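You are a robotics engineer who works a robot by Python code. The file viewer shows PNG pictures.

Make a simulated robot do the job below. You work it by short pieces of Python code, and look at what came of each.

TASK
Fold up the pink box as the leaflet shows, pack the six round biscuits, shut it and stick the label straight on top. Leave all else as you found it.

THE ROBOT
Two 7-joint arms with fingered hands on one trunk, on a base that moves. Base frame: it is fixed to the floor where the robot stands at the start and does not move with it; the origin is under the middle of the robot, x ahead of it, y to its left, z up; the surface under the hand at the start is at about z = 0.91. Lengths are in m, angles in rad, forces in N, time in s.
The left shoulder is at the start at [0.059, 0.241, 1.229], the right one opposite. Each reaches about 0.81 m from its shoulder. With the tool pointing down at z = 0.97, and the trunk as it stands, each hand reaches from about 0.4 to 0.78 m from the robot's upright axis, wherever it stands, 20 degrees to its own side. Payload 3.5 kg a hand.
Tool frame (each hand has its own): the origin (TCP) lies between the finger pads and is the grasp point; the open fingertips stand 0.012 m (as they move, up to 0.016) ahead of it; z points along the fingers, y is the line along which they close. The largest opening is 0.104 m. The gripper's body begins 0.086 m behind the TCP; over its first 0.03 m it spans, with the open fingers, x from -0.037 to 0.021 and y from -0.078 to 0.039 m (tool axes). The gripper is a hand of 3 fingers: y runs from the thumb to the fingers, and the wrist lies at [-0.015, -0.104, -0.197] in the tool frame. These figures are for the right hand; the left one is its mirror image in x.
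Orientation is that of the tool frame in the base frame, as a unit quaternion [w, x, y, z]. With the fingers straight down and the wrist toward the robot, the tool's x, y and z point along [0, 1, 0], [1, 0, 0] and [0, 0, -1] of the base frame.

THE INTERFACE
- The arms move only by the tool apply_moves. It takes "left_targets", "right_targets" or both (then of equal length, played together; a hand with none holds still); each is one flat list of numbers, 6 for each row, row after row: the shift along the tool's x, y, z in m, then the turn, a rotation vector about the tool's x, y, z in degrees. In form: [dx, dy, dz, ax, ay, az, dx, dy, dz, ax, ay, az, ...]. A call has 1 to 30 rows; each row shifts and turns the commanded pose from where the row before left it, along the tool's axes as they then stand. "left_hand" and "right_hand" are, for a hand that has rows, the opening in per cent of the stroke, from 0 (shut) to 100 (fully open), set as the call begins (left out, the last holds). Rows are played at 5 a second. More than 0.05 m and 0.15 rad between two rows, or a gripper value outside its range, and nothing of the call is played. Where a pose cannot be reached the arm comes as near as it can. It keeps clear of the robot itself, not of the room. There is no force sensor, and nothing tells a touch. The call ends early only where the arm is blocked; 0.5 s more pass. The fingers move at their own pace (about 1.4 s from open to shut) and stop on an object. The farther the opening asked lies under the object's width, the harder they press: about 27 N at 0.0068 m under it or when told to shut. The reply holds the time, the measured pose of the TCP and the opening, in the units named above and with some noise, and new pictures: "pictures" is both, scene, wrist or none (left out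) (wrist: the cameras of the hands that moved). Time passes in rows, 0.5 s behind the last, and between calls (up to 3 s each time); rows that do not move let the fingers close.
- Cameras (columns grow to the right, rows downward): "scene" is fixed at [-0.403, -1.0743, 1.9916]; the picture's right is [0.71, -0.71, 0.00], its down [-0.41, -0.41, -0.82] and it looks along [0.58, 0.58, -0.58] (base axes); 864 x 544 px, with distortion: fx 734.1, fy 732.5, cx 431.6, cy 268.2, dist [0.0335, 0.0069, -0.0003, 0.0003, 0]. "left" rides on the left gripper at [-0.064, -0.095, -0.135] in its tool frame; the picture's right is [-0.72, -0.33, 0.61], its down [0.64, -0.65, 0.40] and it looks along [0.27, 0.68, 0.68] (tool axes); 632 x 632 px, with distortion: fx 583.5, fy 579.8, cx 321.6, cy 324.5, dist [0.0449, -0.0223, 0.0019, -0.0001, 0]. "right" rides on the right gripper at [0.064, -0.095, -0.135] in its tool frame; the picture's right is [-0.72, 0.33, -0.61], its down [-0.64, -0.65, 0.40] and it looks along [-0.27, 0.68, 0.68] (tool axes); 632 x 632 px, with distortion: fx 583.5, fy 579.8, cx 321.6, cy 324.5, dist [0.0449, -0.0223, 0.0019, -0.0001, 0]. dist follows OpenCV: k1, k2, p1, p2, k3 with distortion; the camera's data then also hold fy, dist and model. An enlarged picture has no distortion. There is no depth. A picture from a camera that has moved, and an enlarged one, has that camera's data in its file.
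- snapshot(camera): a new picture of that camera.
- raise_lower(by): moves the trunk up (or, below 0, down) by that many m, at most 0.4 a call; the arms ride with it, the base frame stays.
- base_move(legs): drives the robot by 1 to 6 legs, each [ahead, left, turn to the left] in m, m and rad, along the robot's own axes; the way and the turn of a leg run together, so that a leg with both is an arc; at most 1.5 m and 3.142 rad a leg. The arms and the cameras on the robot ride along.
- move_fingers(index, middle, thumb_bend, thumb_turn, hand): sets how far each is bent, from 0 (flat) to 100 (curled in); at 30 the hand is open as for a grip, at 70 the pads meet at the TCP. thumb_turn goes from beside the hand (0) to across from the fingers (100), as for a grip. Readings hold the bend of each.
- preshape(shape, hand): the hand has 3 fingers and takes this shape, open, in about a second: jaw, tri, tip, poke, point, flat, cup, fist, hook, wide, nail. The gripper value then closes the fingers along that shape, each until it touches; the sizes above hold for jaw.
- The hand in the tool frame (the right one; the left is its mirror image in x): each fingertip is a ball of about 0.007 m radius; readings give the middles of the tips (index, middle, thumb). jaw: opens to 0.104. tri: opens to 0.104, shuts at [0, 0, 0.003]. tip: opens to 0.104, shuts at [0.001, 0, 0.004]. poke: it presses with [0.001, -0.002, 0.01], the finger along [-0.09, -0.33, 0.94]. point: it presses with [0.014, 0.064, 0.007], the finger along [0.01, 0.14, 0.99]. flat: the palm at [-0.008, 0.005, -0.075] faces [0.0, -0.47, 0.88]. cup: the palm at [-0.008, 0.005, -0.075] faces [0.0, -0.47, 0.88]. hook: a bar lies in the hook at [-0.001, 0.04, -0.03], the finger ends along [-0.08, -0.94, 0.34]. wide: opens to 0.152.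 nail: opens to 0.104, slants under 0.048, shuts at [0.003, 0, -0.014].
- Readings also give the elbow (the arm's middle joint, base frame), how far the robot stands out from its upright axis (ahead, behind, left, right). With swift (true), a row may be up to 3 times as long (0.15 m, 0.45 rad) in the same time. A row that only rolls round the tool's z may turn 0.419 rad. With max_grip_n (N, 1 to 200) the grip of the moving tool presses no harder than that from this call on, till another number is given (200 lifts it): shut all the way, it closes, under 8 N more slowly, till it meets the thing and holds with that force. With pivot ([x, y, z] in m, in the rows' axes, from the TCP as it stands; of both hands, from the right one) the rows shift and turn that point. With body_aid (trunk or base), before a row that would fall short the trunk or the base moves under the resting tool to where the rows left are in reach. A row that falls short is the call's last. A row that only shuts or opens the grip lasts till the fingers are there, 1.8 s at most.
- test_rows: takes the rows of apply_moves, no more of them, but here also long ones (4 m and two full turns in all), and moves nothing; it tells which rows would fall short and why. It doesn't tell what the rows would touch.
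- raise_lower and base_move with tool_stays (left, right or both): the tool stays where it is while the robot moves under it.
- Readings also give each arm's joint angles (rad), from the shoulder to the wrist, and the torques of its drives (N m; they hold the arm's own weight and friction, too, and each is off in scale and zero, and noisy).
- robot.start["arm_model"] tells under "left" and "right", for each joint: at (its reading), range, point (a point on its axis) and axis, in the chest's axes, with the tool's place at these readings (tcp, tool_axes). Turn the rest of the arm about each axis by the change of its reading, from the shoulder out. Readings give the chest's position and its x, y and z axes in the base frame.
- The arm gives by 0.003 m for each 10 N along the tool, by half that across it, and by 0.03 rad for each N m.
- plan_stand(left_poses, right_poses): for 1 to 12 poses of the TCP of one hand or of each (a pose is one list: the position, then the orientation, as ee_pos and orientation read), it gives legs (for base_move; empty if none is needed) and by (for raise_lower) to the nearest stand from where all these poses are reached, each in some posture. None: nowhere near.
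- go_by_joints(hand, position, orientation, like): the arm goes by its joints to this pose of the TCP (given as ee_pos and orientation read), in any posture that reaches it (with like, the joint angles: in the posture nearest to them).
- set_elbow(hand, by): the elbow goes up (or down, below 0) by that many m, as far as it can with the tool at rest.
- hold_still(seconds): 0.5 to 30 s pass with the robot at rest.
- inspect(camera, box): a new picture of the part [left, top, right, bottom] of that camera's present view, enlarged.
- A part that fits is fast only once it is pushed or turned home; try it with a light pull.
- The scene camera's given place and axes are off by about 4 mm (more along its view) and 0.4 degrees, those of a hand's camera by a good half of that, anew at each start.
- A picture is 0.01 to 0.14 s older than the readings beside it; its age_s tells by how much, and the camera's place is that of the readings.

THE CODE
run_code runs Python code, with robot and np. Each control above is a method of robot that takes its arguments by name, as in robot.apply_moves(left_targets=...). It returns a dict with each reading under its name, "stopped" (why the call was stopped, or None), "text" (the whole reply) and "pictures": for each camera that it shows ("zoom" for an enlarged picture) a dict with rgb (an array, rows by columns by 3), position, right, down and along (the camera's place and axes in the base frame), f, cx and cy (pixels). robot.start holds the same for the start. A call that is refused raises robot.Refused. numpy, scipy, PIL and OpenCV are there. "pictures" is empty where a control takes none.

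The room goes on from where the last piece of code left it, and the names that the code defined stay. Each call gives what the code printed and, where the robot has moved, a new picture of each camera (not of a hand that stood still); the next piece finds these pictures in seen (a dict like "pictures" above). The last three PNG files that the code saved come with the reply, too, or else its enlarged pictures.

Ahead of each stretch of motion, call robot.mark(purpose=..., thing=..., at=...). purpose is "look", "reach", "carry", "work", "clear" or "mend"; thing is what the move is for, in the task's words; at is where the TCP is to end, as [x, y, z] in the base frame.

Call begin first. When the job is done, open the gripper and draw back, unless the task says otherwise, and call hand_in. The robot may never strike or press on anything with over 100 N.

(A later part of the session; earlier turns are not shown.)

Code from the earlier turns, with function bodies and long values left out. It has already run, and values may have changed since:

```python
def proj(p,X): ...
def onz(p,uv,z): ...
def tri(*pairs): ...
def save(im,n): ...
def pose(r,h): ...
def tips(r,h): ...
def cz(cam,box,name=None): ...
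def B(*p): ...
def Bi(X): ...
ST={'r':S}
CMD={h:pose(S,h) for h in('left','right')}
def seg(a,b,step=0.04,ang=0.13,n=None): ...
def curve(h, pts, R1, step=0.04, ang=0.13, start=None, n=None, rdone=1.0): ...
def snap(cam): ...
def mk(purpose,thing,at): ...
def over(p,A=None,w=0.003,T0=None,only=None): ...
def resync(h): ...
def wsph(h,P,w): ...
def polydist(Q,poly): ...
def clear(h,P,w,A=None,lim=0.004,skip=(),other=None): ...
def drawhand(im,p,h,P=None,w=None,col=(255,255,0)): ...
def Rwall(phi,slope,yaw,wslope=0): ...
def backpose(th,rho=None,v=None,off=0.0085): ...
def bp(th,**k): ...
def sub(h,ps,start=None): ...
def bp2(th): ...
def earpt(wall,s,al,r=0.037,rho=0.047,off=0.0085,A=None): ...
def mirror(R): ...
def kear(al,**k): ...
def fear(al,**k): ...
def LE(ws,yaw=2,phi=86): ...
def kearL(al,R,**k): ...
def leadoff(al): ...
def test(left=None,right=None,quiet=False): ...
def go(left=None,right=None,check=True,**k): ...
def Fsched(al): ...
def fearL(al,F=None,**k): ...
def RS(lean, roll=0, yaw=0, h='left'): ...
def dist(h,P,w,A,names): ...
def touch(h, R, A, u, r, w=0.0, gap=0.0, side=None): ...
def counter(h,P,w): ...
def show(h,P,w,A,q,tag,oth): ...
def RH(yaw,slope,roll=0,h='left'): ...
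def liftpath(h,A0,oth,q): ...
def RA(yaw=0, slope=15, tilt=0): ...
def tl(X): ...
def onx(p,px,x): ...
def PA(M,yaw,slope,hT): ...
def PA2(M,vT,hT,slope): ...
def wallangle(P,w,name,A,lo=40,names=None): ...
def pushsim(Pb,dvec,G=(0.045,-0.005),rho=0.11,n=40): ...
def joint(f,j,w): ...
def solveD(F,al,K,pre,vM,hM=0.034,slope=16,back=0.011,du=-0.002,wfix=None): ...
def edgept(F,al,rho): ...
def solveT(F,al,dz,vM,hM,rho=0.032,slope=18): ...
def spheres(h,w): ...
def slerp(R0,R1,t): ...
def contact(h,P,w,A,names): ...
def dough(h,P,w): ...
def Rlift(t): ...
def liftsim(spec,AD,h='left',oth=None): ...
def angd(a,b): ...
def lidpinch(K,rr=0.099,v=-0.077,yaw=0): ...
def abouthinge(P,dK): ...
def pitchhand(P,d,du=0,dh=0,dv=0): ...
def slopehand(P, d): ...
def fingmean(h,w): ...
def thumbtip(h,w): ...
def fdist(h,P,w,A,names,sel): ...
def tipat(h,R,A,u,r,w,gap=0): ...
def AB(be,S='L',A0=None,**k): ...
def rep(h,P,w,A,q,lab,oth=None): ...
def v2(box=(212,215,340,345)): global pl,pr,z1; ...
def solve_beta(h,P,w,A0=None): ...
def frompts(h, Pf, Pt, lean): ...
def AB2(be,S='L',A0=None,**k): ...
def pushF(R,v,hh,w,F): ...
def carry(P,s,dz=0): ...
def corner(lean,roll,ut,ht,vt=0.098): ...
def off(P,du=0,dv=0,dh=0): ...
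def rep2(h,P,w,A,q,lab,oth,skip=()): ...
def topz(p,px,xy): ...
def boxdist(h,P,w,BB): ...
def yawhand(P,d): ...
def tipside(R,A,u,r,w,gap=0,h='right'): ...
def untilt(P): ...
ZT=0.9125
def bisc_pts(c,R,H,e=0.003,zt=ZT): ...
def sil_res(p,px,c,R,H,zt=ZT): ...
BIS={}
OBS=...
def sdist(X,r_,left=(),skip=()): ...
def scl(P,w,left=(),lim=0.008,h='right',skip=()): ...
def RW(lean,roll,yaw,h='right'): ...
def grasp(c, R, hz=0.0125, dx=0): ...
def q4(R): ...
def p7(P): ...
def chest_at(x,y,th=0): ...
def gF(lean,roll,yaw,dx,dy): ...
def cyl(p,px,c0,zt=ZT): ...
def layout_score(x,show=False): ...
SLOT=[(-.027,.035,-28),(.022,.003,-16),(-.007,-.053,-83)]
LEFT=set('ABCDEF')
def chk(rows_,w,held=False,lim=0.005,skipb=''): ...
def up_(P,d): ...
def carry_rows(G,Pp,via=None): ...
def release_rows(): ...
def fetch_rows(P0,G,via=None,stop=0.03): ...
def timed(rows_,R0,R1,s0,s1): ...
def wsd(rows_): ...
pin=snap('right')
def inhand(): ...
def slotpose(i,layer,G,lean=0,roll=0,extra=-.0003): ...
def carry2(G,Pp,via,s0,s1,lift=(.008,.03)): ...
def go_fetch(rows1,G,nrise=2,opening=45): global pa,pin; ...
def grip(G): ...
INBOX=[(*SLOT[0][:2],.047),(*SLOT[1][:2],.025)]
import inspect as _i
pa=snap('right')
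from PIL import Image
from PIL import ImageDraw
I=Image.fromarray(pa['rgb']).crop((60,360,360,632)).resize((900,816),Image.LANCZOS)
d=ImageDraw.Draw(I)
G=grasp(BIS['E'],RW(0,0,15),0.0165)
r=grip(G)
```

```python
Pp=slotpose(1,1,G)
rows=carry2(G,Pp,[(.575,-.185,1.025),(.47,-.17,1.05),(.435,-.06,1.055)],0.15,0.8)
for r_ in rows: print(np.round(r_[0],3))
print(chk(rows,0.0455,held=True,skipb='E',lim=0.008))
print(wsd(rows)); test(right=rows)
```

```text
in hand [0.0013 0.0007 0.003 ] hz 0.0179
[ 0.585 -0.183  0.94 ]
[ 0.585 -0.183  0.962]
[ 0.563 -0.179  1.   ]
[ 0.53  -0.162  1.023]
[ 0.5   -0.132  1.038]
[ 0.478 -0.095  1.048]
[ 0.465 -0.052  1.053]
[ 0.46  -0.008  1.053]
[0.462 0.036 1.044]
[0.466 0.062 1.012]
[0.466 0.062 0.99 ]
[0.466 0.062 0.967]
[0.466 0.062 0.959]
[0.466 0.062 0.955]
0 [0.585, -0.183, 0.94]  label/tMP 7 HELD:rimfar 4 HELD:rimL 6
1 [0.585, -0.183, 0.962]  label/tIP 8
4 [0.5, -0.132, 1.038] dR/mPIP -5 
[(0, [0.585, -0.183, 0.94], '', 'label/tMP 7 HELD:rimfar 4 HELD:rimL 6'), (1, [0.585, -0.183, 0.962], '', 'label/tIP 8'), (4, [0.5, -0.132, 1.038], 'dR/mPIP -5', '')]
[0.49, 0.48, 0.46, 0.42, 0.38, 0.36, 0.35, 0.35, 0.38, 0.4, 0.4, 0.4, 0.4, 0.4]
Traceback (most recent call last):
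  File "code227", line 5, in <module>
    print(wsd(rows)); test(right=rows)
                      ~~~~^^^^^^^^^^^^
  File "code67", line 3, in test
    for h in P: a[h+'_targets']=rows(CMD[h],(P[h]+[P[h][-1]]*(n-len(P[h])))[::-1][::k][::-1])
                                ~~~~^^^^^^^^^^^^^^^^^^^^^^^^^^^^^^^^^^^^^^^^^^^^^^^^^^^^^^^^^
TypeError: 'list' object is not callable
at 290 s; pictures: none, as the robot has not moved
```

```python
from scipy.spatial.transform import Rotation as _Rot
def rows(start,poses):
    out=[]; p_,R_=start
    for p2,R2 in poses:
        out+=list(R_.T@(np.asarray(p2)-p_))+list(_Rot.from_matrix(R_.T@R2).as_rotvec(degrees=True)); p_,R_=np.asarray(p2),R2
    return [float(x) for x in out]
import dis
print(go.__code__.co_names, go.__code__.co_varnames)
import io,contextlib
s=io.StringIO()
with contextlib.redirect_stdout(s): dis.dis(go)
L_=s.getvalue().splitlines()
i_=[k for k,l in enumerate(L_) if 'rows' in l]
for k in i_: print('\n'.join(L_[k:k+14]))
RW_=carry2(G,Pp,[(.575,-.20,1.025),(.42,-.21,1.05),(.41,-.06,1.055)],0.15,0.8)
for r_ in RW_: print(np.round(r_[0],3))
print(chk(RW_,0.0455,held=True,skipb='E',lim=0.012))
print(wsd(RW_)); test(right=RW_)
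```

```text
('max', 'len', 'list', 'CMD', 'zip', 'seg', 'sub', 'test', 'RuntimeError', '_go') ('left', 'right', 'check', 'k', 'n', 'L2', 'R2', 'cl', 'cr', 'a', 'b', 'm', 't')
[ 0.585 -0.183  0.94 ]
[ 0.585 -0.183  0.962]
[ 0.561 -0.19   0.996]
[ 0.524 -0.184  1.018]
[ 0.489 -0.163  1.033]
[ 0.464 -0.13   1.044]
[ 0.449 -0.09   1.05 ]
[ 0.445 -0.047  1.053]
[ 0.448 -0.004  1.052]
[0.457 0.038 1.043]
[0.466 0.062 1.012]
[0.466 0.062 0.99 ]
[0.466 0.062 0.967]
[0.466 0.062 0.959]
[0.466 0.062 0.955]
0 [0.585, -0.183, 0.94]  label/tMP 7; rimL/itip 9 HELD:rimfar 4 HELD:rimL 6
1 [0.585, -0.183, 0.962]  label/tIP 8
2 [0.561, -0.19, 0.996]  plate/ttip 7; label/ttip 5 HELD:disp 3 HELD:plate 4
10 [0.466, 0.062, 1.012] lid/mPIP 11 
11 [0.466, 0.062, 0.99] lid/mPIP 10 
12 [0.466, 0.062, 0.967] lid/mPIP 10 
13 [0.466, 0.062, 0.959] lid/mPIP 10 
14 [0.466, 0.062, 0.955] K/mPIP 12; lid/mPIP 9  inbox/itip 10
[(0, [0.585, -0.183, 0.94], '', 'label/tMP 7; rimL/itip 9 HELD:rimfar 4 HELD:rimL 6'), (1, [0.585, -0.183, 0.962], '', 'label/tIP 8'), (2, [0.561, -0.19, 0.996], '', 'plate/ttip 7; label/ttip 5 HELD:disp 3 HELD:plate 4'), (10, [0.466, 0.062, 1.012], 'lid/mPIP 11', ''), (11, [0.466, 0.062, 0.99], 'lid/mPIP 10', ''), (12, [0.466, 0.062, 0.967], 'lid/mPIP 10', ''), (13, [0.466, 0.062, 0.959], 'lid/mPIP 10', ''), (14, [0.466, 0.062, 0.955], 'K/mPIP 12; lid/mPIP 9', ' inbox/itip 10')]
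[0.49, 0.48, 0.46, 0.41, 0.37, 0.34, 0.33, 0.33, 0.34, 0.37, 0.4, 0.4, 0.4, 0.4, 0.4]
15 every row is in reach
at 290 s; pictures: scene
```

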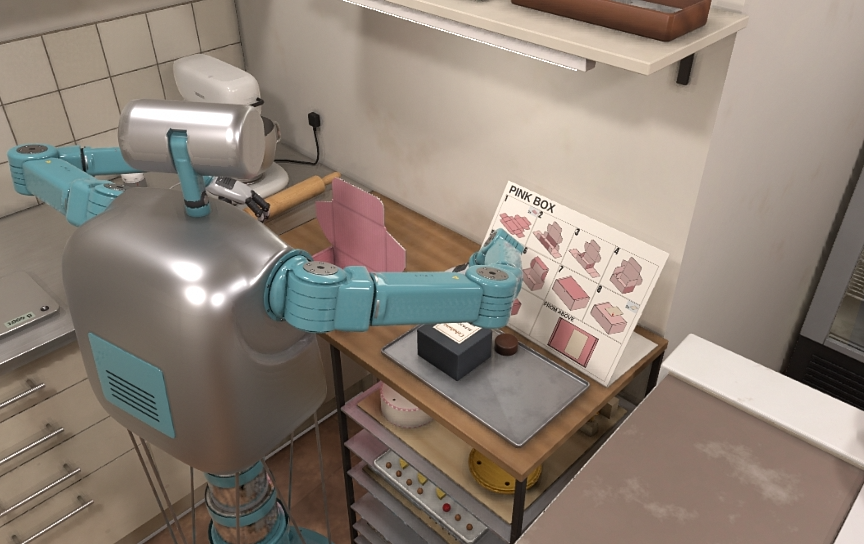

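```python
RW_=carry2(G,Pp,[(.58,-.19,1.04),(.42,-.21,1.055),(.41,-.06,1.055)],0.2,0.8,lift=(0.008,0.05))
for r_ in RW_: print(np.round(r_[0],3))
res=chk(RW_,0.0455,held=True,skipb='E',lim=0.008)
ok=all(i<=1 for i,*_ in res)
print(ok)
if ok:
    mk('carry','round biscuit',RW_[-1][0])
    r=go(right=RW_,rh=0,max_grip_n=9)
    pl=snap('left'); save(Image.fromarray(pl['rgb']),'a.png') if False else Image.fromarray(pl['rgb']).save('a.png')
```

```text
[ 0.585 -0.183  0.94 ]
[ 0.585 -0.183  0.982]
[ 0.56  -0.186  1.014]
[ 0.523 -0.179  1.032]
[ 0.488 -0.157  1.043]
[ 0.463 -0.125  1.05 ]
[ 0.449 -0.085  1.054]
[ 0.445 -0.043  1.055]
[ 0.449 -0.001  1.053]
[0.458 0.039 1.043]
[0.466 0.062 1.012]
[0.466 0.062 0.99 ]
[0.466 0.062 0.967]
[0.466 0.062 0.959]
[0.466 0.062 0.955]
0 [0.585, -0.183, 0.94]  label/tMP 7 HELD:rimfar 4 HELD:rimL 6
True
right p [0.4654 0.0632 0.956 ] dev mm [-0.5  0.8  0.7] deg [ 0.1 -0.5  0.2] w 0.0441 q [ 1.46  0.36 -1.75  1.72  1.07 -0.75  0.46] tq [16.47, -0.51, 5.04, 0.88, -0.21, 0.36, 0.01]
at 294 s; pictures: scene, right, a.png
```

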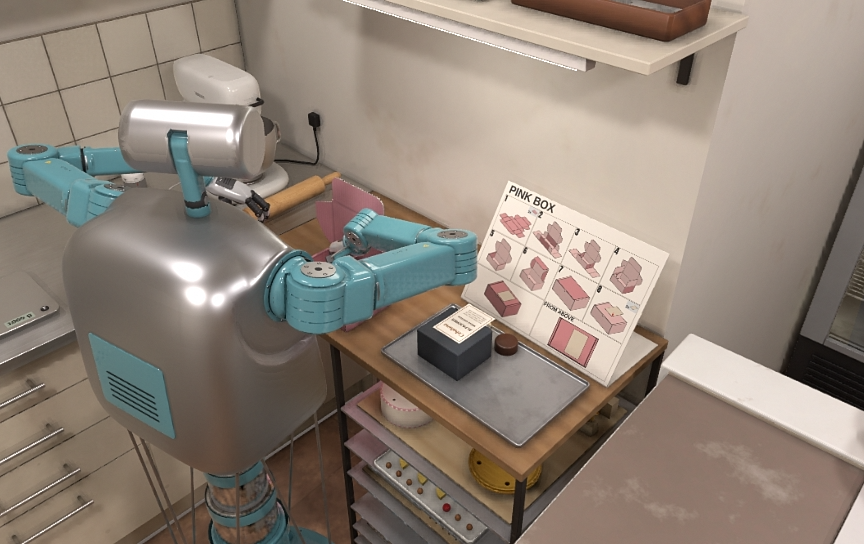

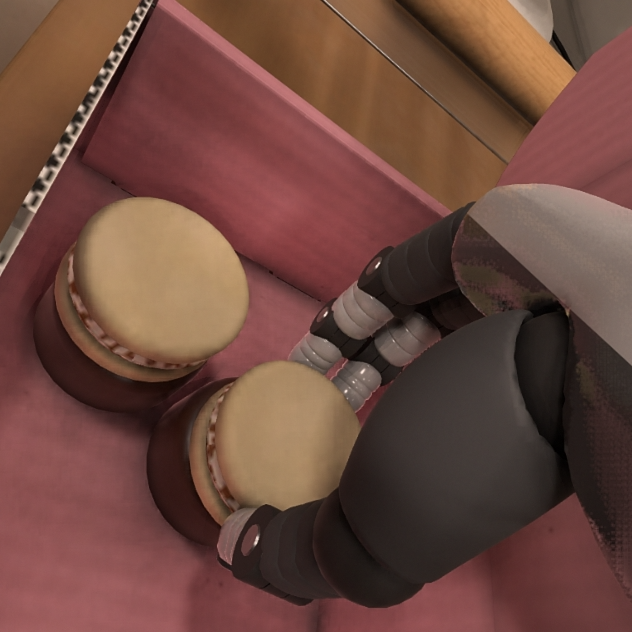

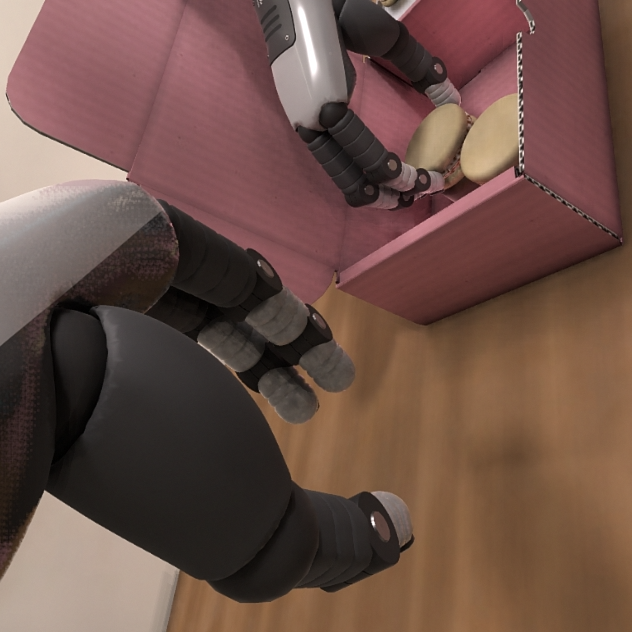

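```python
INBOX[1]=(0.022,0.003,0.047); LEFT.discard('E')
import itertools
def quiet(f,*a_,**k):
    s=io.StringIO()
    with contextlib.redirect_stdout(s): o=f(*a_,**k)
    return o
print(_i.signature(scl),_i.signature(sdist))
for yaw in [-90,-75,-60,-45,-30,-15,0,15,30,45]:
    Gx=grasp(BIS['A'],RW(0,0,yaw),0.0165)
    res=quiet(chk,[up_(Gx,.045),up_(Gx,.03),up_(Gx,.015),Gx],0.067,skipb='A',lim=0.008)
    print(yaw,[(i,x,y) for i,_,x,y in res])
```

```text
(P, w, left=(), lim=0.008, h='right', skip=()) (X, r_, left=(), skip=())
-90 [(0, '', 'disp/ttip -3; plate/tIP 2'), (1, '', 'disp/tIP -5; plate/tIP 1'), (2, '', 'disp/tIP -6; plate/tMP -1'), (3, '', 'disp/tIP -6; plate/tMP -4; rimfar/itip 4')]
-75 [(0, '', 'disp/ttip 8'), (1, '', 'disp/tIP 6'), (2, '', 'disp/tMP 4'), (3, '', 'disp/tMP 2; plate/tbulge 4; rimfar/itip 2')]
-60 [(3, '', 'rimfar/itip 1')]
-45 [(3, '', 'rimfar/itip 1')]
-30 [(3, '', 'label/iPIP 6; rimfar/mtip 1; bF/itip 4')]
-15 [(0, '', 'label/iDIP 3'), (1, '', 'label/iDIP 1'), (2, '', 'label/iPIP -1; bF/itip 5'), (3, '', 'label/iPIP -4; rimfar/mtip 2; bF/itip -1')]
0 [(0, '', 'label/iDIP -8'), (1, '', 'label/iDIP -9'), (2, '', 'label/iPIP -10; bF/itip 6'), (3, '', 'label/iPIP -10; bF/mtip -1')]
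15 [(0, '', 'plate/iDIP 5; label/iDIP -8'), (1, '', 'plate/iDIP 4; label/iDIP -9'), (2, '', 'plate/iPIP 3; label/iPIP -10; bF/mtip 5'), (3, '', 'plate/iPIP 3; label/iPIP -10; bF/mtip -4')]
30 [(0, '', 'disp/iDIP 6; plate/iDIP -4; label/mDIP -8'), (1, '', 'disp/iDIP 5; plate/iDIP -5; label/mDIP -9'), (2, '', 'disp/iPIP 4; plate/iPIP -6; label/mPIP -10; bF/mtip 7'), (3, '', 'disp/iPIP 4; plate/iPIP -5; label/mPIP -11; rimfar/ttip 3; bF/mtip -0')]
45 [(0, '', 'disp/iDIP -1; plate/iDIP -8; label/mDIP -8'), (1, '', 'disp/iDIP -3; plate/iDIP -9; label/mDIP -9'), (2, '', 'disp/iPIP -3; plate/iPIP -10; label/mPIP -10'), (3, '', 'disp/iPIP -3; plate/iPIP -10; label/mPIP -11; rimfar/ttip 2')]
at 294 s; pictures: none, as the robot has not moved
```

```python
def showdis(f):
    s=io.StringIO()
    with contextlib.redirect_stdout(s): dis.dis(f)
    out=[]
    for l in s.getvalue().splitlines():
        t=l.split()
        if '(' in l and l.rstrip().endswith(')'): out.append(l[l.index('(')+1:-1].replace(' + NULL','').replace('NULL + ',''))
        elif any(k in l for k in ['CALL','BINARY_SLICE','RETURN']): out.append('|'+[x for x in t if x.isupper() or '_' in x][0][:4].lower()+'|')
    print(f.__name__,' '.join(out))
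showdis(go_fetch); showdis(grip); showdis(carry2); showdis(curve); showdis(timed)
```

```text
go_fetch CMD 'right' P0 mk 'clear' 'biscuit' rows1, nrise 1 - 0 |call| go None P0 3 * 40 False ('rh', 'show') |call| r print 'opened' r 'right_grip_width' |call| go None rows1 None nrise |bina| 40 False ('rh', 'show') |call| r snap 'right' |call| pin mk 'reach' 'biscuit' G 0 |call| go None rows1, nrise None |bina| opening ('rh',) |call| r snap 'right' |call| pa None
grip go None G 0 9 ('rh', 'max_grip_n') |call| r print r 'right_fingertips' |call| r |retu|
carry2 lift d to L3 d up_ G, d |call| to L2 pre d np r_ Pp 0 None 2 |bina| 1.012 Pp 1 top timed curve 'right' via np r_ Pp 0 None 2 |bina| 0 -0.003 + 1.075 top 0 + Pp 1 0.046 pre -1 0.14 ('start', 'ang') |call| G 1 Pp 1 s0, s1 |call| mid pre, mid + seg top up_ Pp 0.012 |call| 0.03 |call| + up_ Pp 0.004 |call| Pp + |retu| d
curve start to L1 CMD h a, a 0 pts x to L4 x np array|self x float |call| to L3 x + Pc np linspace|self 0 1 200 |call| None None None T, Pc x to L8 x np tile|self x (200, 1) |call| to L7 Q x len Q |call| 1 bool(>) to L15 range len Q |call| 1 - |call| i to L13 i 1 T - Q, i * T, Q i 1 + * + to L12 Q i len Q |call| 1 bool(>) to L15 to L10 Q 0 Q np r_ 0 np cumsum|self np linalg norm|self np diff|self Q 0 ('axis',) |call| 1 ('axis',) |call| |call| L Rot from_matrix|self a 1 T R1 @ |call| magnitude|self |call| t, n to L16 max 1 int np ceil|self max L -1 step / t, ang / rdone / |call| |call| |call| |call| n range n |call| i k to L23 i np array|self range 3 |call| k to L21 k np interp|self L -1 i 1 + * n / L, Q None None k |call| to L20 k |call| interp a, a 0 R1 min 1 i 1 + n / rdone / |call| |call| 1 to L18 k i |retu| x x i k k i
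timed len rows_ |call| n enumerate rows_ |call| i P to L3 i, P P 0 interp P 0 R0 P 0 R1 float np clip|self i 1 + n / s0 - s1, s0 - / 0 1 |call| |call| |call| 1 to L2 P i |retu| P i
at 294 s; pictures: none, as the robot has not moved
```

```python
G=grasp(BIS['A'],RW(0,0,-55),0.0165)
P0=CMD['right']
rise=[up_(P0,.03),up_(P0,.065)]
hov=up_(G,.045)
mid=curve('right',[(.455,.045,1.07),(.40,-.04,1.06),(.42,-.27,1.05),(.585,-.337,1.07),hov[0]],G[1],step=0.047,start=rise[-1])
mid=timed(mid,P0[1],G[1],0.45,0.9)
R1_=rise+mid
for r_ in R1_: print(np.round(r_[0],3))
print(chk(R1_[:2],0.061,lim=0.008)); print(chk(R1_[2:],0.067,lim=0.012,skipb='A'))
print(wsd(R1_)); test(right=R1_+[G])
```

```text
[0.466 0.062 0.985]
[0.466 0.062 1.02 ]
[0.451 0.031 1.047]
[ 0.441 -0.013  1.054]
[ 0.438 -0.058  1.057]
[ 0.442 -0.103  1.057]
[ 0.451 -0.148  1.056]
[ 0.465 -0.191  1.054]
[ 0.485 -0.232  1.051]
[ 0.509 -0.269  1.046]
[ 0.539 -0.302  1.036]
[ 0.571 -0.328  1.016]
[ 0.588 -0.336  0.977]
[]
[]
[0.4, 0.4, 0.36, 0.33, 0.31, 0.3, 0.29, 0.29, 0.3, 0.31, 0.34, 0.36, 0.39]
14 every row is in reach
at 294 s; pictures: scene
```

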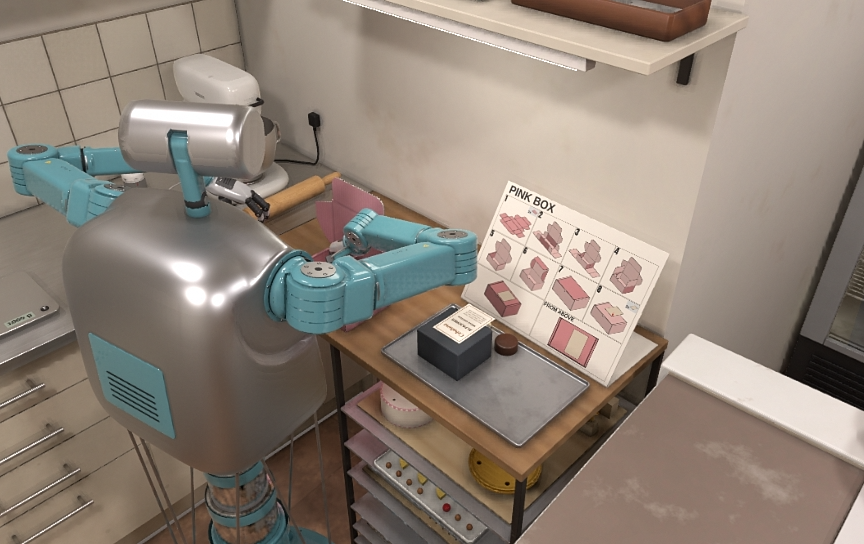

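```python
def dense(R_):
    out=[]
    for x,y in zip(R_[:-1],R_[1:]): out+=seg(x,y,n=3)
    return out
res=chk(dense(R1_[1:]),0.067,lim=0.006,skipb='A')
if not res:
    go_fetch(R1_,G,nrise=2,opening=44)
    Image.fromarray(pin['rgb']).save('a.png')
```

```text
opened 0.0598
right p [ 0.5879 -0.3362  0.9772] dev mm [-0.3  0.1  0.2] deg [ 0.2 -0.1 -0. ] w 0.0664 q [ 1.57  1.35 -1.82  1.82  1.36 -0.61  0.17] tq [10.13, 1.35, 4.73, 0.57, -0.03, 0.31, 0.1]
at 299 s; pictures: scene, right, a.png
```

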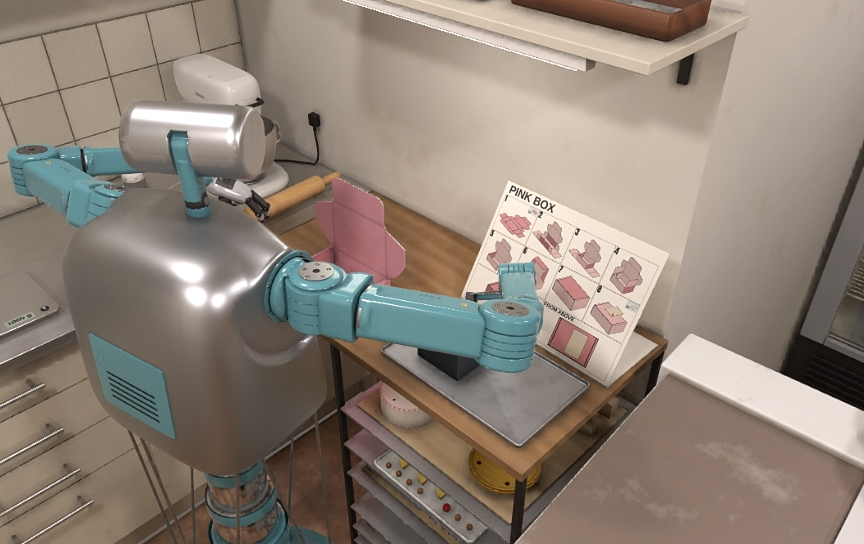

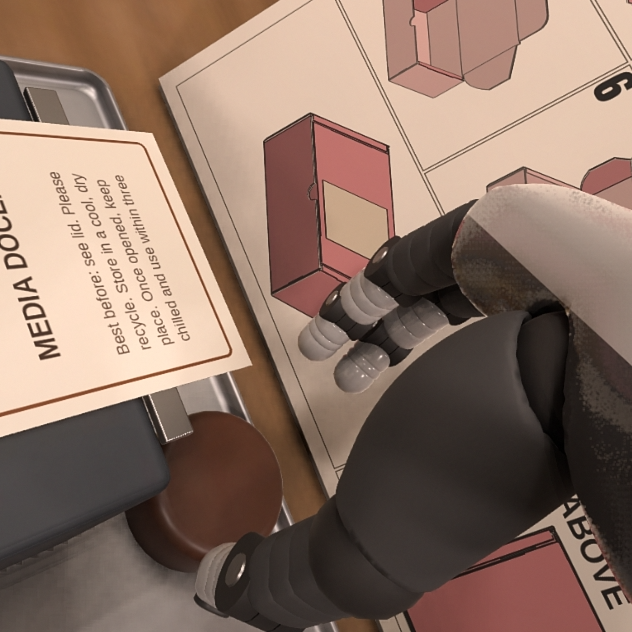

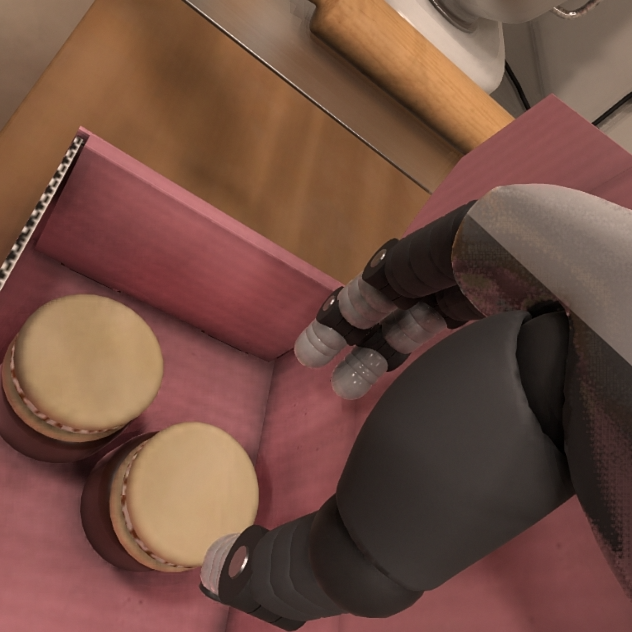

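```python
pA=pa
z_1=cz('right',[235,90,435,330],'a.png')
z_2=cz('right',[0,60,340,440],'b.png')
z_3=cz('right',[100,380,320,600],'c.png')
```

```text
at 299 s; pictures: a.png, b.png, c.png
```

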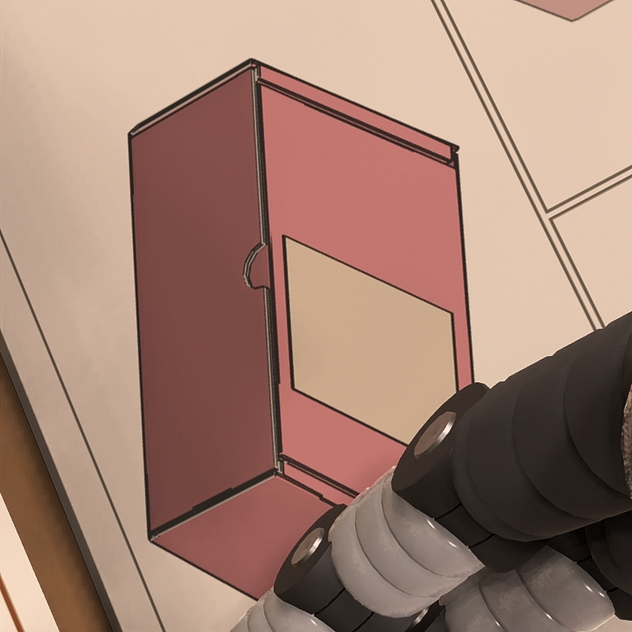

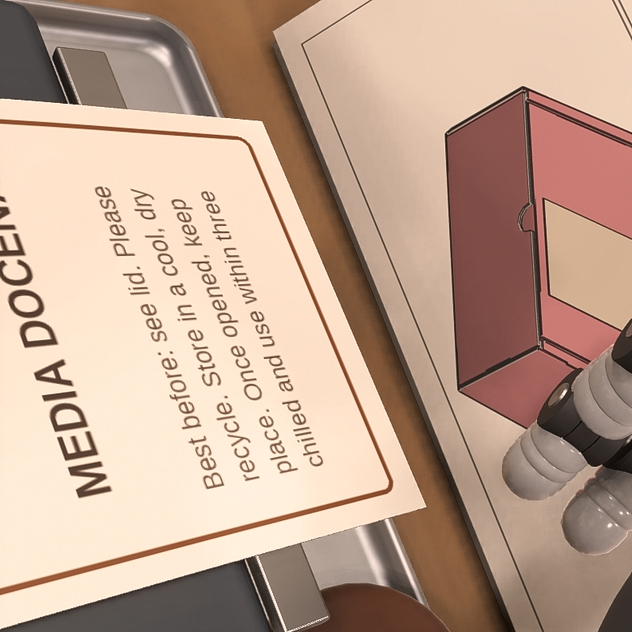

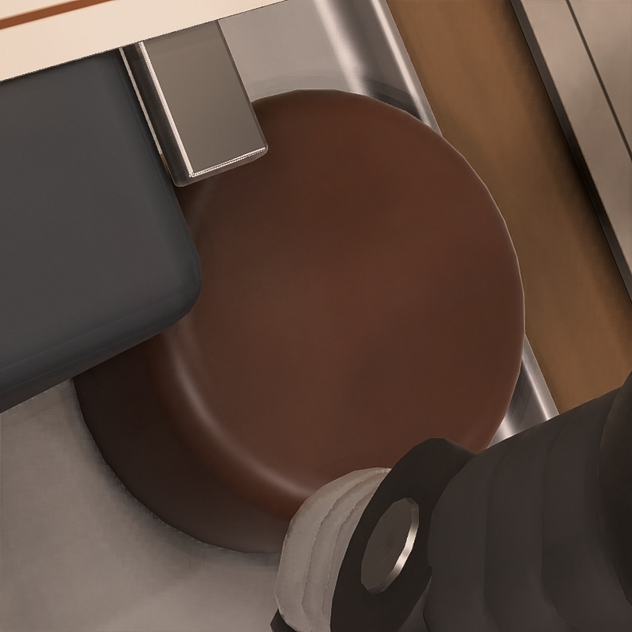

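```python
print(cyl(z_3,[(330,89),(470,165),(524,310),(110,470),(230,549),(78,390)],BIS['A']))
Rh=RW(0,0,15); camE=np.array([0.5888,-0.18,0.977])+Rh@np.array([0.064,-0.095,-0.135])
dE=np.array([0.5752,-0.2375,0.987])-camE
for z in [0.975,0.98,0.984,0.987,0.99,0.995]:
    print(z,np.round(camE+dE*(z-camE[2])/dE[2],4),onz(z_2,(262,121),z),onz(z_2,(426,508),z))
```

```text
(array([ 0.5861, -0.3382]), array([-3.1, -3.8, -2.5, -4.1, -1.9, -0.1]))
0.975 [ 0.5775 -0.2326  0.975 ] [ 0.5852 -0.2254  0.975 ] [ 0.5851 -0.3101  0.975 ]
0.98 [ 0.5765 -0.2347  0.98  ] [ 0.5812 -0.2295  0.98  ] [ 0.5811 -0.3111  0.98  ]
0.984 [ 0.5758 -0.2363  0.984 ] [ 0.5779 -0.2328  0.984 ] [ 0.5778 -0.3119  0.984 ]
0.987 [ 0.5752 -0.2375  0.987 ] [ 0.5755 -0.2353  0.987 ] [ 0.5754 -0.3125  0.987 ]
0.99 [ 0.5746 -0.2387  0.99  ] [ 0.5731 -0.2377  0.99  ] [ 0.573  -0.3131  0.99  ]
0.995 [ 0.5737 -0.2408  0.995 ] [ 0.5691 -0.2418  0.995 ] [ 0.569  -0.3142  0.995 ]
at 299 s; pictures: none, as the robot has not moved
```

```python
BIS['A'][:2]=(0.5868,-0.3380)
G=grasp(BIS['A'],RW(0,0,-55),0.0165); print(G[0])
res=chk([up_(G,.03),up_(G,.015),G],0.067,skipb='A',lim=0.006)
mk('reach','round biscuit',G[0])
r=go(right=[up_(G,.022),up_(G,.007),G],rh=44)
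r=grip(G)
```

```text
[ 0.5861 -0.337   0.932 ]
2 [0.586, -0.337, 0.932]  rimfar/itip 1
right p [ 0.5854 -0.3359  0.9334] dev mm [-0.7  1.1  1.4] deg [ 0.3 -0.3  0.1] w 0.0663 q [ 1.47  1.3  -1.85  1.77  1.29 -0.49  0.21] tq [9.94, 2.03, 4.3, 0.34, -0.09, 0.27, 0.08]
right p [ 0.5873 -0.3364  0.934 ] dev mm [1.2 0.6 2. ] deg [ 0.  -0.4  0.1] w 0.0446 q [ 1.47  1.3  -1.85  1.76  1.29 -0.49  0.21] tq [9.69, 2.65, 3.58, 0.75, 0.17, -0.06, -0.02]
[[0.0052, 0.0293, 0.0037], [-0.0123, 0.0339, 0.0042], [-0.0005, -0.0285, 0.0031]]
at 302 s; pictures: scene, right
```

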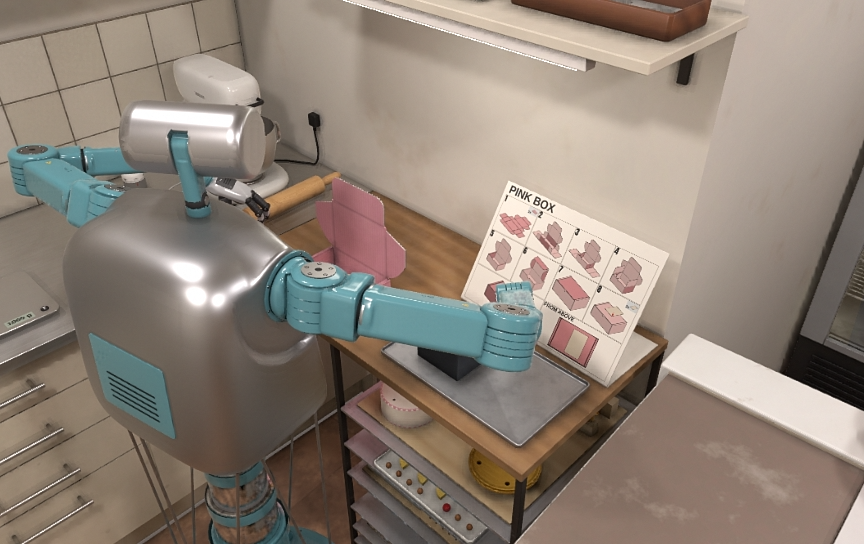

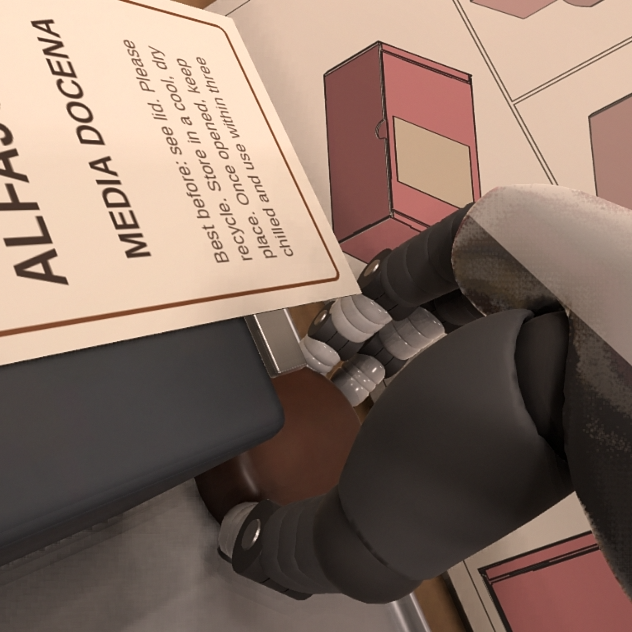

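```python
pB=snap('right')
print(tri((pB,(360,293)),(z_2,(426,508))))
OBS['label']=np.array([[0.46,-0.314,0.985],[0.577,-0.235,0.991]])
Pp=slotpose(2,0,G); print(Pp[0])
G2=(G[0]+np.array([0.001,-0.009,0.03]),G[1])
RW_=[up_(G,.008),G2]+carry2(G2,Pp,[(.57,-.345,1.06),(.42,-.27,1.05),(.41,-.06,1.05)],0.45,0.95,lift=(0.04,))
for r_ in RW_: print(np.round(r_[0],3))
res=chk(RW_,0.0455,held=True,skipb='A',lim=0.008)
print(wsd(RW_)); test(right=RW_)
```

```text
(array([ 0.5734, -0.3127,  0.9894]), [0.0003, 0.0003])
in hand [-0.0101  0.0019  0.003 ] hz 0.0185
[0.4331 0.0169 0.9339]
[ 0.586 -0.337  0.94 ]
[ 0.587 -0.346  0.962]
[ 0.587 -0.346  1.002]
[ 0.558 -0.331  1.03 ]
[ 0.525 -0.302  1.041]
[ 0.497 -0.267  1.047]
[ 0.473 -0.228  1.05 ]
[ 0.455 -0.186  1.052]
[ 0.442 -0.143  1.053]
[ 0.433 -0.098  1.054]
[ 0.428 -0.053  1.053]
[ 0.429 -0.009  1.045]
[0.433 0.017 1.012]
[0.433 0.017 0.99 ]
[0.433 0.017 0.968]
[0.433 0.017 0.946]
[0.433 0.017 0.938]
[0.433 0.017 0.934]
0 [0.586, -0.337, 0.94]   HELD:rimfar 4
14 [0.433, 0.017, 0.968]   inbox/itip 6
15 [0.433, 0.017, 0.946]   inbox/iDIP 1
16 [0.433, 0.017, 0.938]   inbox/iDIP -0
17 [0.433, 0.017, 0.934]   inbox/iDIP -0
[0.39, 0.39, 0.39, 0.35, 0.31, 0.28, 0.25, 0.23, 0.23, 0.24, 0.27, 0.31, 0.34, 0.34, 0.34, 0.35, 0.35, 0.35]
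18 every row is in reach
at 302 s; pictures: scene
```

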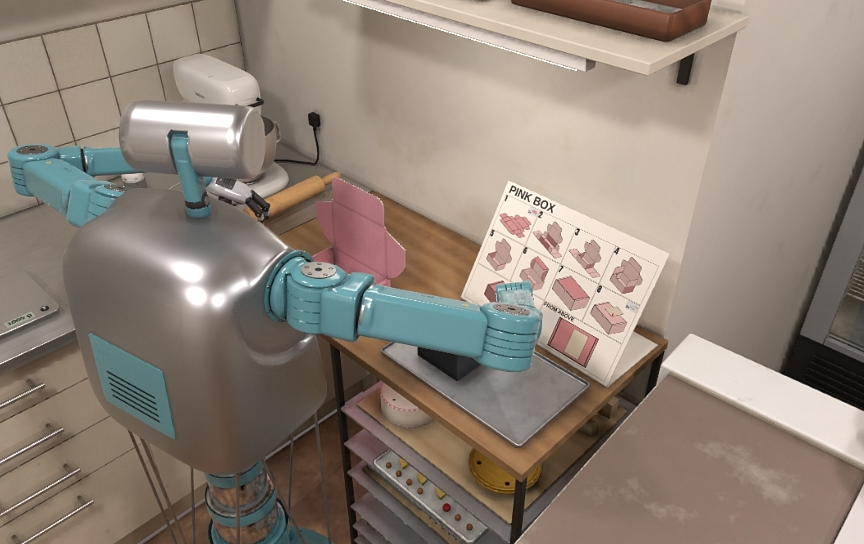

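```python
Pp0=(np.array([0.433,0.008,0.9339]),Pp[1])
best=[]
for x1,x2,zz in [(.47,.43,1.03),(.49,.43,1.03),(.50,.42,1.03),(.48,.44,1.025),(.5,.44,1.025)]:
    st=(G2[0]+np.array([0,0,.04]),G[1])
    mid=curve('right',[(.575,-.345,zz+.02),(x1,-.25,zz),(x2,-.10,zz),(.433,.008,zz+.02),(.433,.008,1.012)],Pp[1],step=0.046,start=st)
    mid=timed(mid,G[1],Pp[1],0.6,1.0)
    RW_=[up_(G,.008),G2,st]+mid
    res=quiet(chk,dense(RW_[1:]),0.0455,held=True,skipb='A',lim=0.008)
    print(x1,x2,zz,min(wsd(RW_)),len(RW_),[(i,x,y) for i,_,x,y in res])
```

```text
0.47 0.43 1.03 0.25 13 [(3, '', ' HELD:plate 7 HELD:label 3'), (23, 'dR/mPIP 8', '')]
0.49 0.43 1.03 0.25 13 [(3, '', ' HELD:plate 7 HELD:label 3'), (22, 'dR/mPIP 5', ''), (23, 'dR/mPIP 4', ''), (24, 'dR/mPIP 7', '')]
0.5 0.42 1.03 0.25 13 [(3, '', ' HELD:plate 7 HELD:label 4'), (22, 'dR/mPIP 6', ''), (23, 'dR/mPIP 5', '')]
0.48 0.44 1.025 0.25 12 [(3, '', ' HELD:plate 6 HELD:label 3'), (20, 'dR/mPIP 5', ''), (21, 'dR/mPIP 2', ''), (22, 'dR/mPIP 6', '')]
0.5 0.44 1.025 0.26 12 [(3, '', ' HELD:plate 6 HELD:label 3'), (20, 'dR/mPIP 1', ''), (21, 'dR/mPIP -1', ''), (22, 'dR/mPIP 3', ''), (23, 'dR/mPIP 7', '')]
at 302 s; pictures: none, as the robot has not moved
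```

```python
st=(G2[0]+np.array([0,-.002,.047]),G[1])
mid=curve('right',[(.575,-.345,1.05),(.475,-.25,1.03),(.415,-.10,1.03),(.433,.008,1.05),(.433,.008,1.012)],Pp[1],step=0.046,start=st)
mid=timed(mid,G[1],Pp[1],0.65,1.0)
RW_=[up_(G,.008),G2,st]+mid
res=chk(dense(RW_[1:]),0.0455,held=True,skipb='A',lim=0.006)
print(wsd(RW_))
if not res and min(wsd(RW_))>=0.245:
    mk('carry','round biscuit',Pp0[0])
    r=go(right=RW_,rh=0,max_grip_n=9)
    print(r['right_fingertips'],inhand())
```

```text
[0.39, 0.39, 0.39, 0.35, 0.32, 0.29, 0.27, 0.25, 0.25, 0.25, 0.26, 0.29, 0.33]
right p [0.432  0.0086 1.0127] dev mm [-1.   0.6  0.7] deg [-0.1 -0.2  0.1] w 0.0427 q [ 1.48  0.24 -1.67  2.07  0.75 -1.75  1.88] tq [14.69, 0.0, 4.15, 1.21, -0.65, -0.13, -0.02]
[[0.0058, 0.0278, 0.0045], [-0.0108, 0.0292, 0.004], [0.0, -0.0303, 0.0033]] [-0.008  -0.0009  0.003 ]
at 305 s; pictures: scene, right
```

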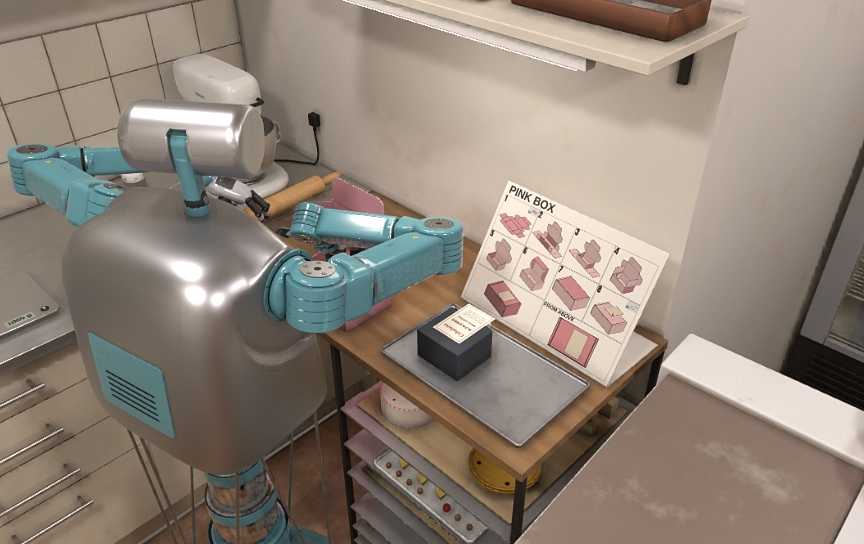

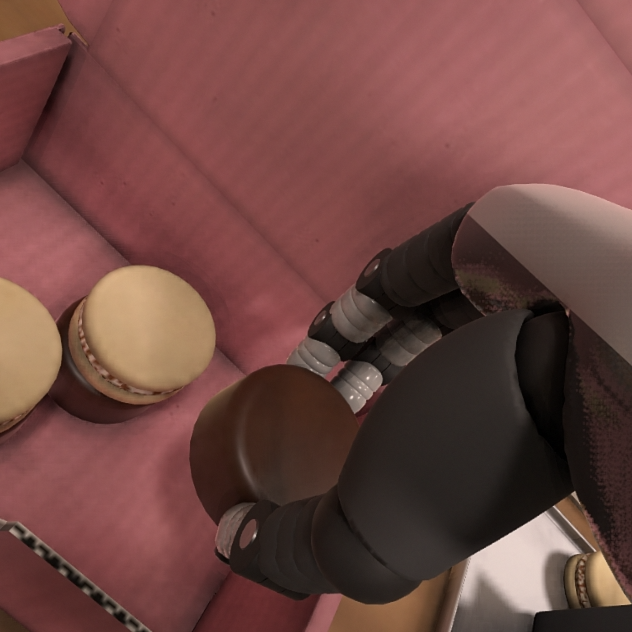

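```python
pc=snap('right')
z_=cz('right',[170,340,390,560],'a.png')
pp=pose(ST['r'],'right')
c_,res_=cyl(pc,[(190,462),(215,398),(278,365),(335,385),(205,510)],np.r_[pp[0][:2],0.026,0.0217],zt=pp[0][2]-0.0215)
print(c_,res_, 'in tool',pp[1].T@(np.r_[c_,pp[0][2]]-pp[0]))
c2,res2=cyl(pc,[(140,265),(215,335),(195,287),(68,345),(150,402)],np.r_[B(0.022,0.003,0)[:2],0.026,0.0217],zt=0.9127+0.022)
print(Bi(np.r_[c2,0.95]),res2)
for nm,px in [('front top edge',(60,565)),('back-left top',(68,32))]: print(nm,Bi(onz(pc,px,0.9097+0.0745)))
Image.fromarray(np.array(over(pc))).save('b.png') if not isinstance(over(pc),Image.Image) else over(pc).save('b.png')
```

```text
[0.434  0.0077] [-0.7  0.7  0.4 -3.4 -1.6] in tool [-0.0012  0.0019  0.    ]
[0.0257 0.0032 0.0403] [ 0.4 -0.7 -2.4 -1.9 -0.6]
front top edge [-0.0663 -0.0251  0.0745]
back-left top [0.0722 0.1037 0.0745]
at 305 s; pictures: a.png, b.png
```

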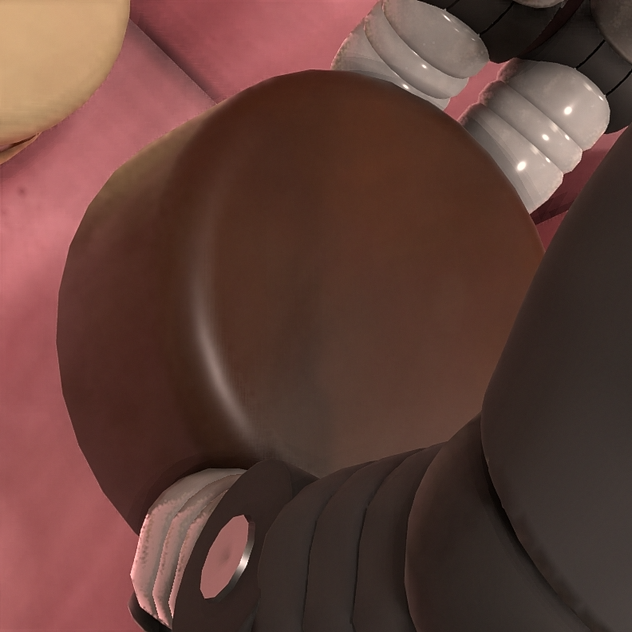

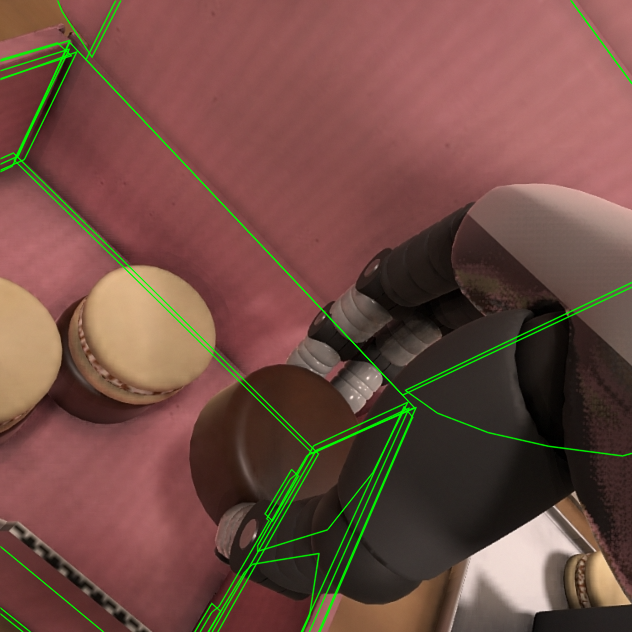

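```python
INBOX[1]=(0.0245,0.003,0.047)
for du,dv in [(-0.007,-0.053),(-0.007,-0.056),(-0.009,-0.057)]:
    tgt=B(du,dv,0)[:2]-np.array([0.002,-0.001])
    Pp=(np.r_[tgt,0.9339],CMD['right'][1])
    R_=[up_(Pp,.056),up_(Pp,.034),up_(Pp,.012),up_(Pp,.004),Pp]
    print(du,dv,[(i,x,y) for i,_,x,y in quiet(chk,R_,0.061,held=True,skipb='A',lim=0.008)])
```

```text
-0.007 -0.053 [(4, '', ' inbox/iDIP 8')]
-0.007 -0.056 []
-0.009 -0.057 [(2, 'F/tIP 7', ''), (3, 'F/tIP 6', ''), (4, 'F/tIP 6', '')]
at 305 s; pictures: none, as the robot has not moved
```

```python
SLOT[2]=(-0.007,-0.056,-83)
tgt=B(-0.007,-0.056,0)[:2]-np.array([0.002,-0.001])
Pp=(np.r_[tgt,0.9339],CMD['right'][1])
mk('carry','round biscuit',Pp[0])
r=go(right=[up_(Pp,.056),up_(Pp,.034),up_(Pp,.012),up_(Pp,.004),Pp],rh=0,max_grip_n=9)
INBOX.append((-0.007,-0.056,0.025)); LEFT.discard('A')
showdis(gF); showdis(grasp); showdis(slotpose)
print(cyl(pc,[(564,575),(590,551),(570,605)],BIS['F']))
```

```text
right p [0.4338 0.0036 0.9337] dev mm [-0.5 -1.6 -0.2] deg [-0.1 -0.2  0.3] w 0.0427 q [ 1.35  0.24 -1.81  1.98  0.57 -1.63  1.92] tq [14.08, -0.81, 4.15, 1.48, -0.61, -0.19, 0.0]
gF RW lean, roll yaw |call| R grasp BIS 'F' R 0.015 dx |call| P, P 0 dy, R None None 1 * (1, 1, 0) * + R |retu|
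grasp np array|self c 0 dx + c 1 ZT hz + |call| R np array|self (-0.0012, 0, 0.003) |call| @ - R |retu|
slotpose SLOT i u, v ya RS lean, roll ya 'right' |call| R inhand |call| cin pose ST 'r' 'right' |call| Pm, Pm 0 Pm 1 cin @ + 2 ZT - hz print 'in hand' np round|self cin 4 |call| 'hz %.4f' hz % |call| B u, v 0.003 layer 0.022 * + hz + extra + |call| R, cin @ - R |retu|
(array([ 0.5908, -0.2644]), array([-0.1,  0.1,  0.1]))
at 307 s; pictures: scene, right
```

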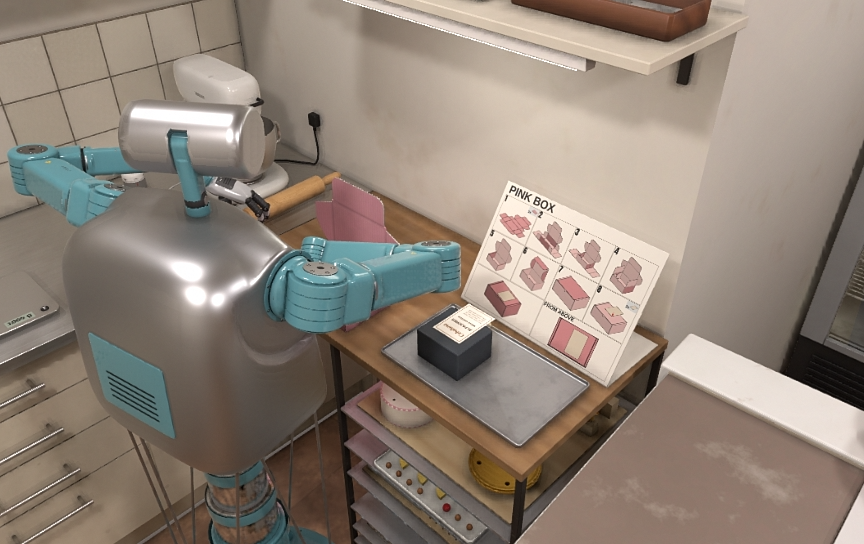

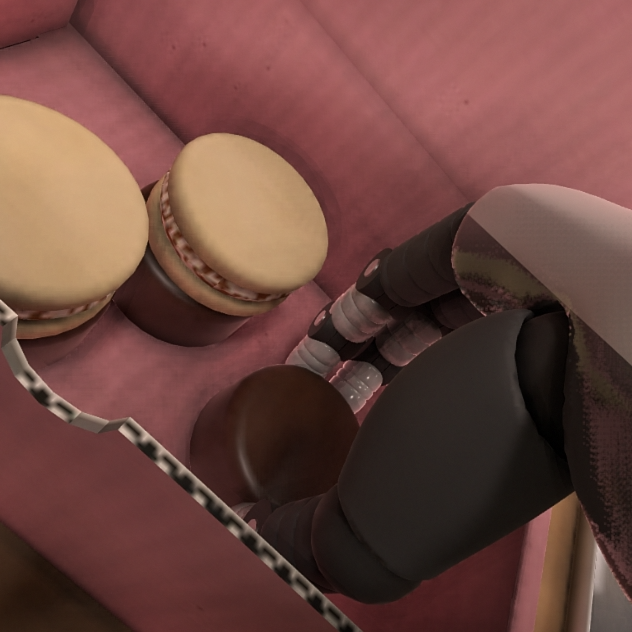

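```python
BIS['F'][:2]=(0.5865,-0.2640)
OBS['plate']=np.array([[0.543,-0.3265,0.975],[0.554,-0.2195,0.988]])
def minclr(P,w,skip=('rimfar','rimL')):
    out=scl(P,w,left=(),lim=0.03)
    return out
print(scl(gF(-13,-6,10,.003,.012),0.086,lim=0.02))
print(RW(-13,0,0),RW(0,-6,0))
showdis(scl); showdis(sdist)
```

```text
(np.float64(0.01235495758187143), 'disp/itip 20; plate/iPIP 19; label/tbulge 12; rimfar/ttip 15')
[[-0.9744  0.     -0.225 ]
 [ 0.      1.      0.    ]
 [ 0.225   0.     -0.9744]] [[-1.      0.      0.    ]
 [ 0.      0.9945 -0.1045]
 [ 0.     -0.1045 -0.9945]]
scl lim n wsph h, P w |call| n X, r_ sdist X, r_ left, skip |call| o min <code object <genexpr> at 0x7f26fae5d9b0, file "code200", line 16> o values|self |call| |call| |call| m m '; ' join|self lim n <code object <genexpr> at 0x7f26fb7a73f0, file "code200", line 17> closure o items|self |call| |call| |call| |retu| |retu| .0 to L3 v, v min|self |call| to L2 None INTRINSIC_STOPITERATION_ERROR |retu| .0 to L5 k, v v min|self |call| lim bool(<) to L4 to L2 '%s/%s %.0f' k n v argmin|self |call| v min|self |call| 1000 * % to L2 None INTRINSIC_STOPITERATION_ERROR
sdist out OBS items|self |call| to L3 k, BB k, skip to L2 to L1 np linalg norm|self np maximum|self np maximum|self BB 0 X - X, BB 1 - |call| 0 |call| 1 ('axis',) |call| r_ - out, k to L1 X L0 - nL @ d np hypot|self np maximum|self d 0 |call| np maximum|self X None None 1 0.143 + 0 |call| np maximum|self X None None 2 TLf 2 - 0 |call| + |call| d, d r_ - out 'leaflet' left to L5 k BIS k c np hypot|self np maximum|self np hypot|self X None None 0 c 0 - X None None 1 c 1 - |call| 0.026 - 0 |call| np maximum|self X None None 2 ZT - 0.022 - 0 |call| |call| r_ - out 'b' k + to L4 out |retu|
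at 307 s; pictures: none, as the robot has not moved
```

```python
cands=[]
for lean in [0,-5,-8,-11,-14]:
  for roll in [0,-4,-8]:
    for yaw in [-10,0,10,20]:
      for dy in [0,0.005,0.010]:
        Gx=gF(lean,roll,yaw,0.0,dy); w=0.066+2*dy
        Ps=[Gx]+[(Gx[0]-Gx[1][:,2]*t,Gx[1]) for t in (0.02,0.04,0.06)]
        m=min(scl(P_,w,lim=0.02,skip=('rimfar',))[0] for P_ in Ps)
        m=min(m,scl(Gx,0.045,lim=0.02,skip=('rimfar',))[0])
        cands.append((abs(lean)+abs(roll)*1.5+dy*800,round(m*1000,1),lean,roll,yaw,dy))
for c_ in sorted([c_ for c_ in cands if c_[1]>=6])[:14]: 
    Gx=gF(c_[2],c_[3],c_[4],0,c_[5]); print(c_,scl(Gx,0.066+2*c_[5],lim=0.012)[1])
```

```text
(18.0, np.float64(6.5), -14, 0, 0, 0.005) label/iPIP 7; rimfar/mtip 10
(20.0, np.float64(6.0), -14, -4, 0, 0) label/iPIP 7; rimfar/mtip 9
(22.0, np.float64(7.9), -14, 0, 0, 0.01) label/tbulge 8; rimfar/mtip 10
(24.0, np.float64(8.1), -14, -4, 0, 0.005) label/tMP 8; rimfar/mtip 9
(25.0, np.float64(6.9), -11, -4, 10, 0.01) label/iMCP 7
(26.0, np.float64(8.1), -14, -8, 0, 0) label/tMP 8; rimfar/mtip 8
(27.0, np.float64(6.0), -11, -8, 10, 0.005) label/iMCP 6
(28.0, np.float64(8.1), -14, -4, 0, 0.01) label/tMP 8; rimfar/mtip 9
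(28.0, np.float64(8.5), -14, -4, 10, 0.01) label/iMCP 9
(30.0, np.float64(7.8), -14, -8, 10, 0.005) label/iMCP 8
(30.0, np.float64(8.1), -14, -8, 0, 0.005) label/tMP 8; rimfar/mtip 8
(31.0, np.float64(6.9), -11, -8, 10, 0.01) label/tbulge 7
(34.0, np.float64(6.8), -14, -8, 20, 0.01) disp/itip 7; plate/iPIP 8; label/iMCP 10
(34.0, np.float64(8.1), -14, -8, 0, 0.01) label/tMP 8; rimfar/mtip 7
at 307 s; pictures: none, as the robot has not moved
```

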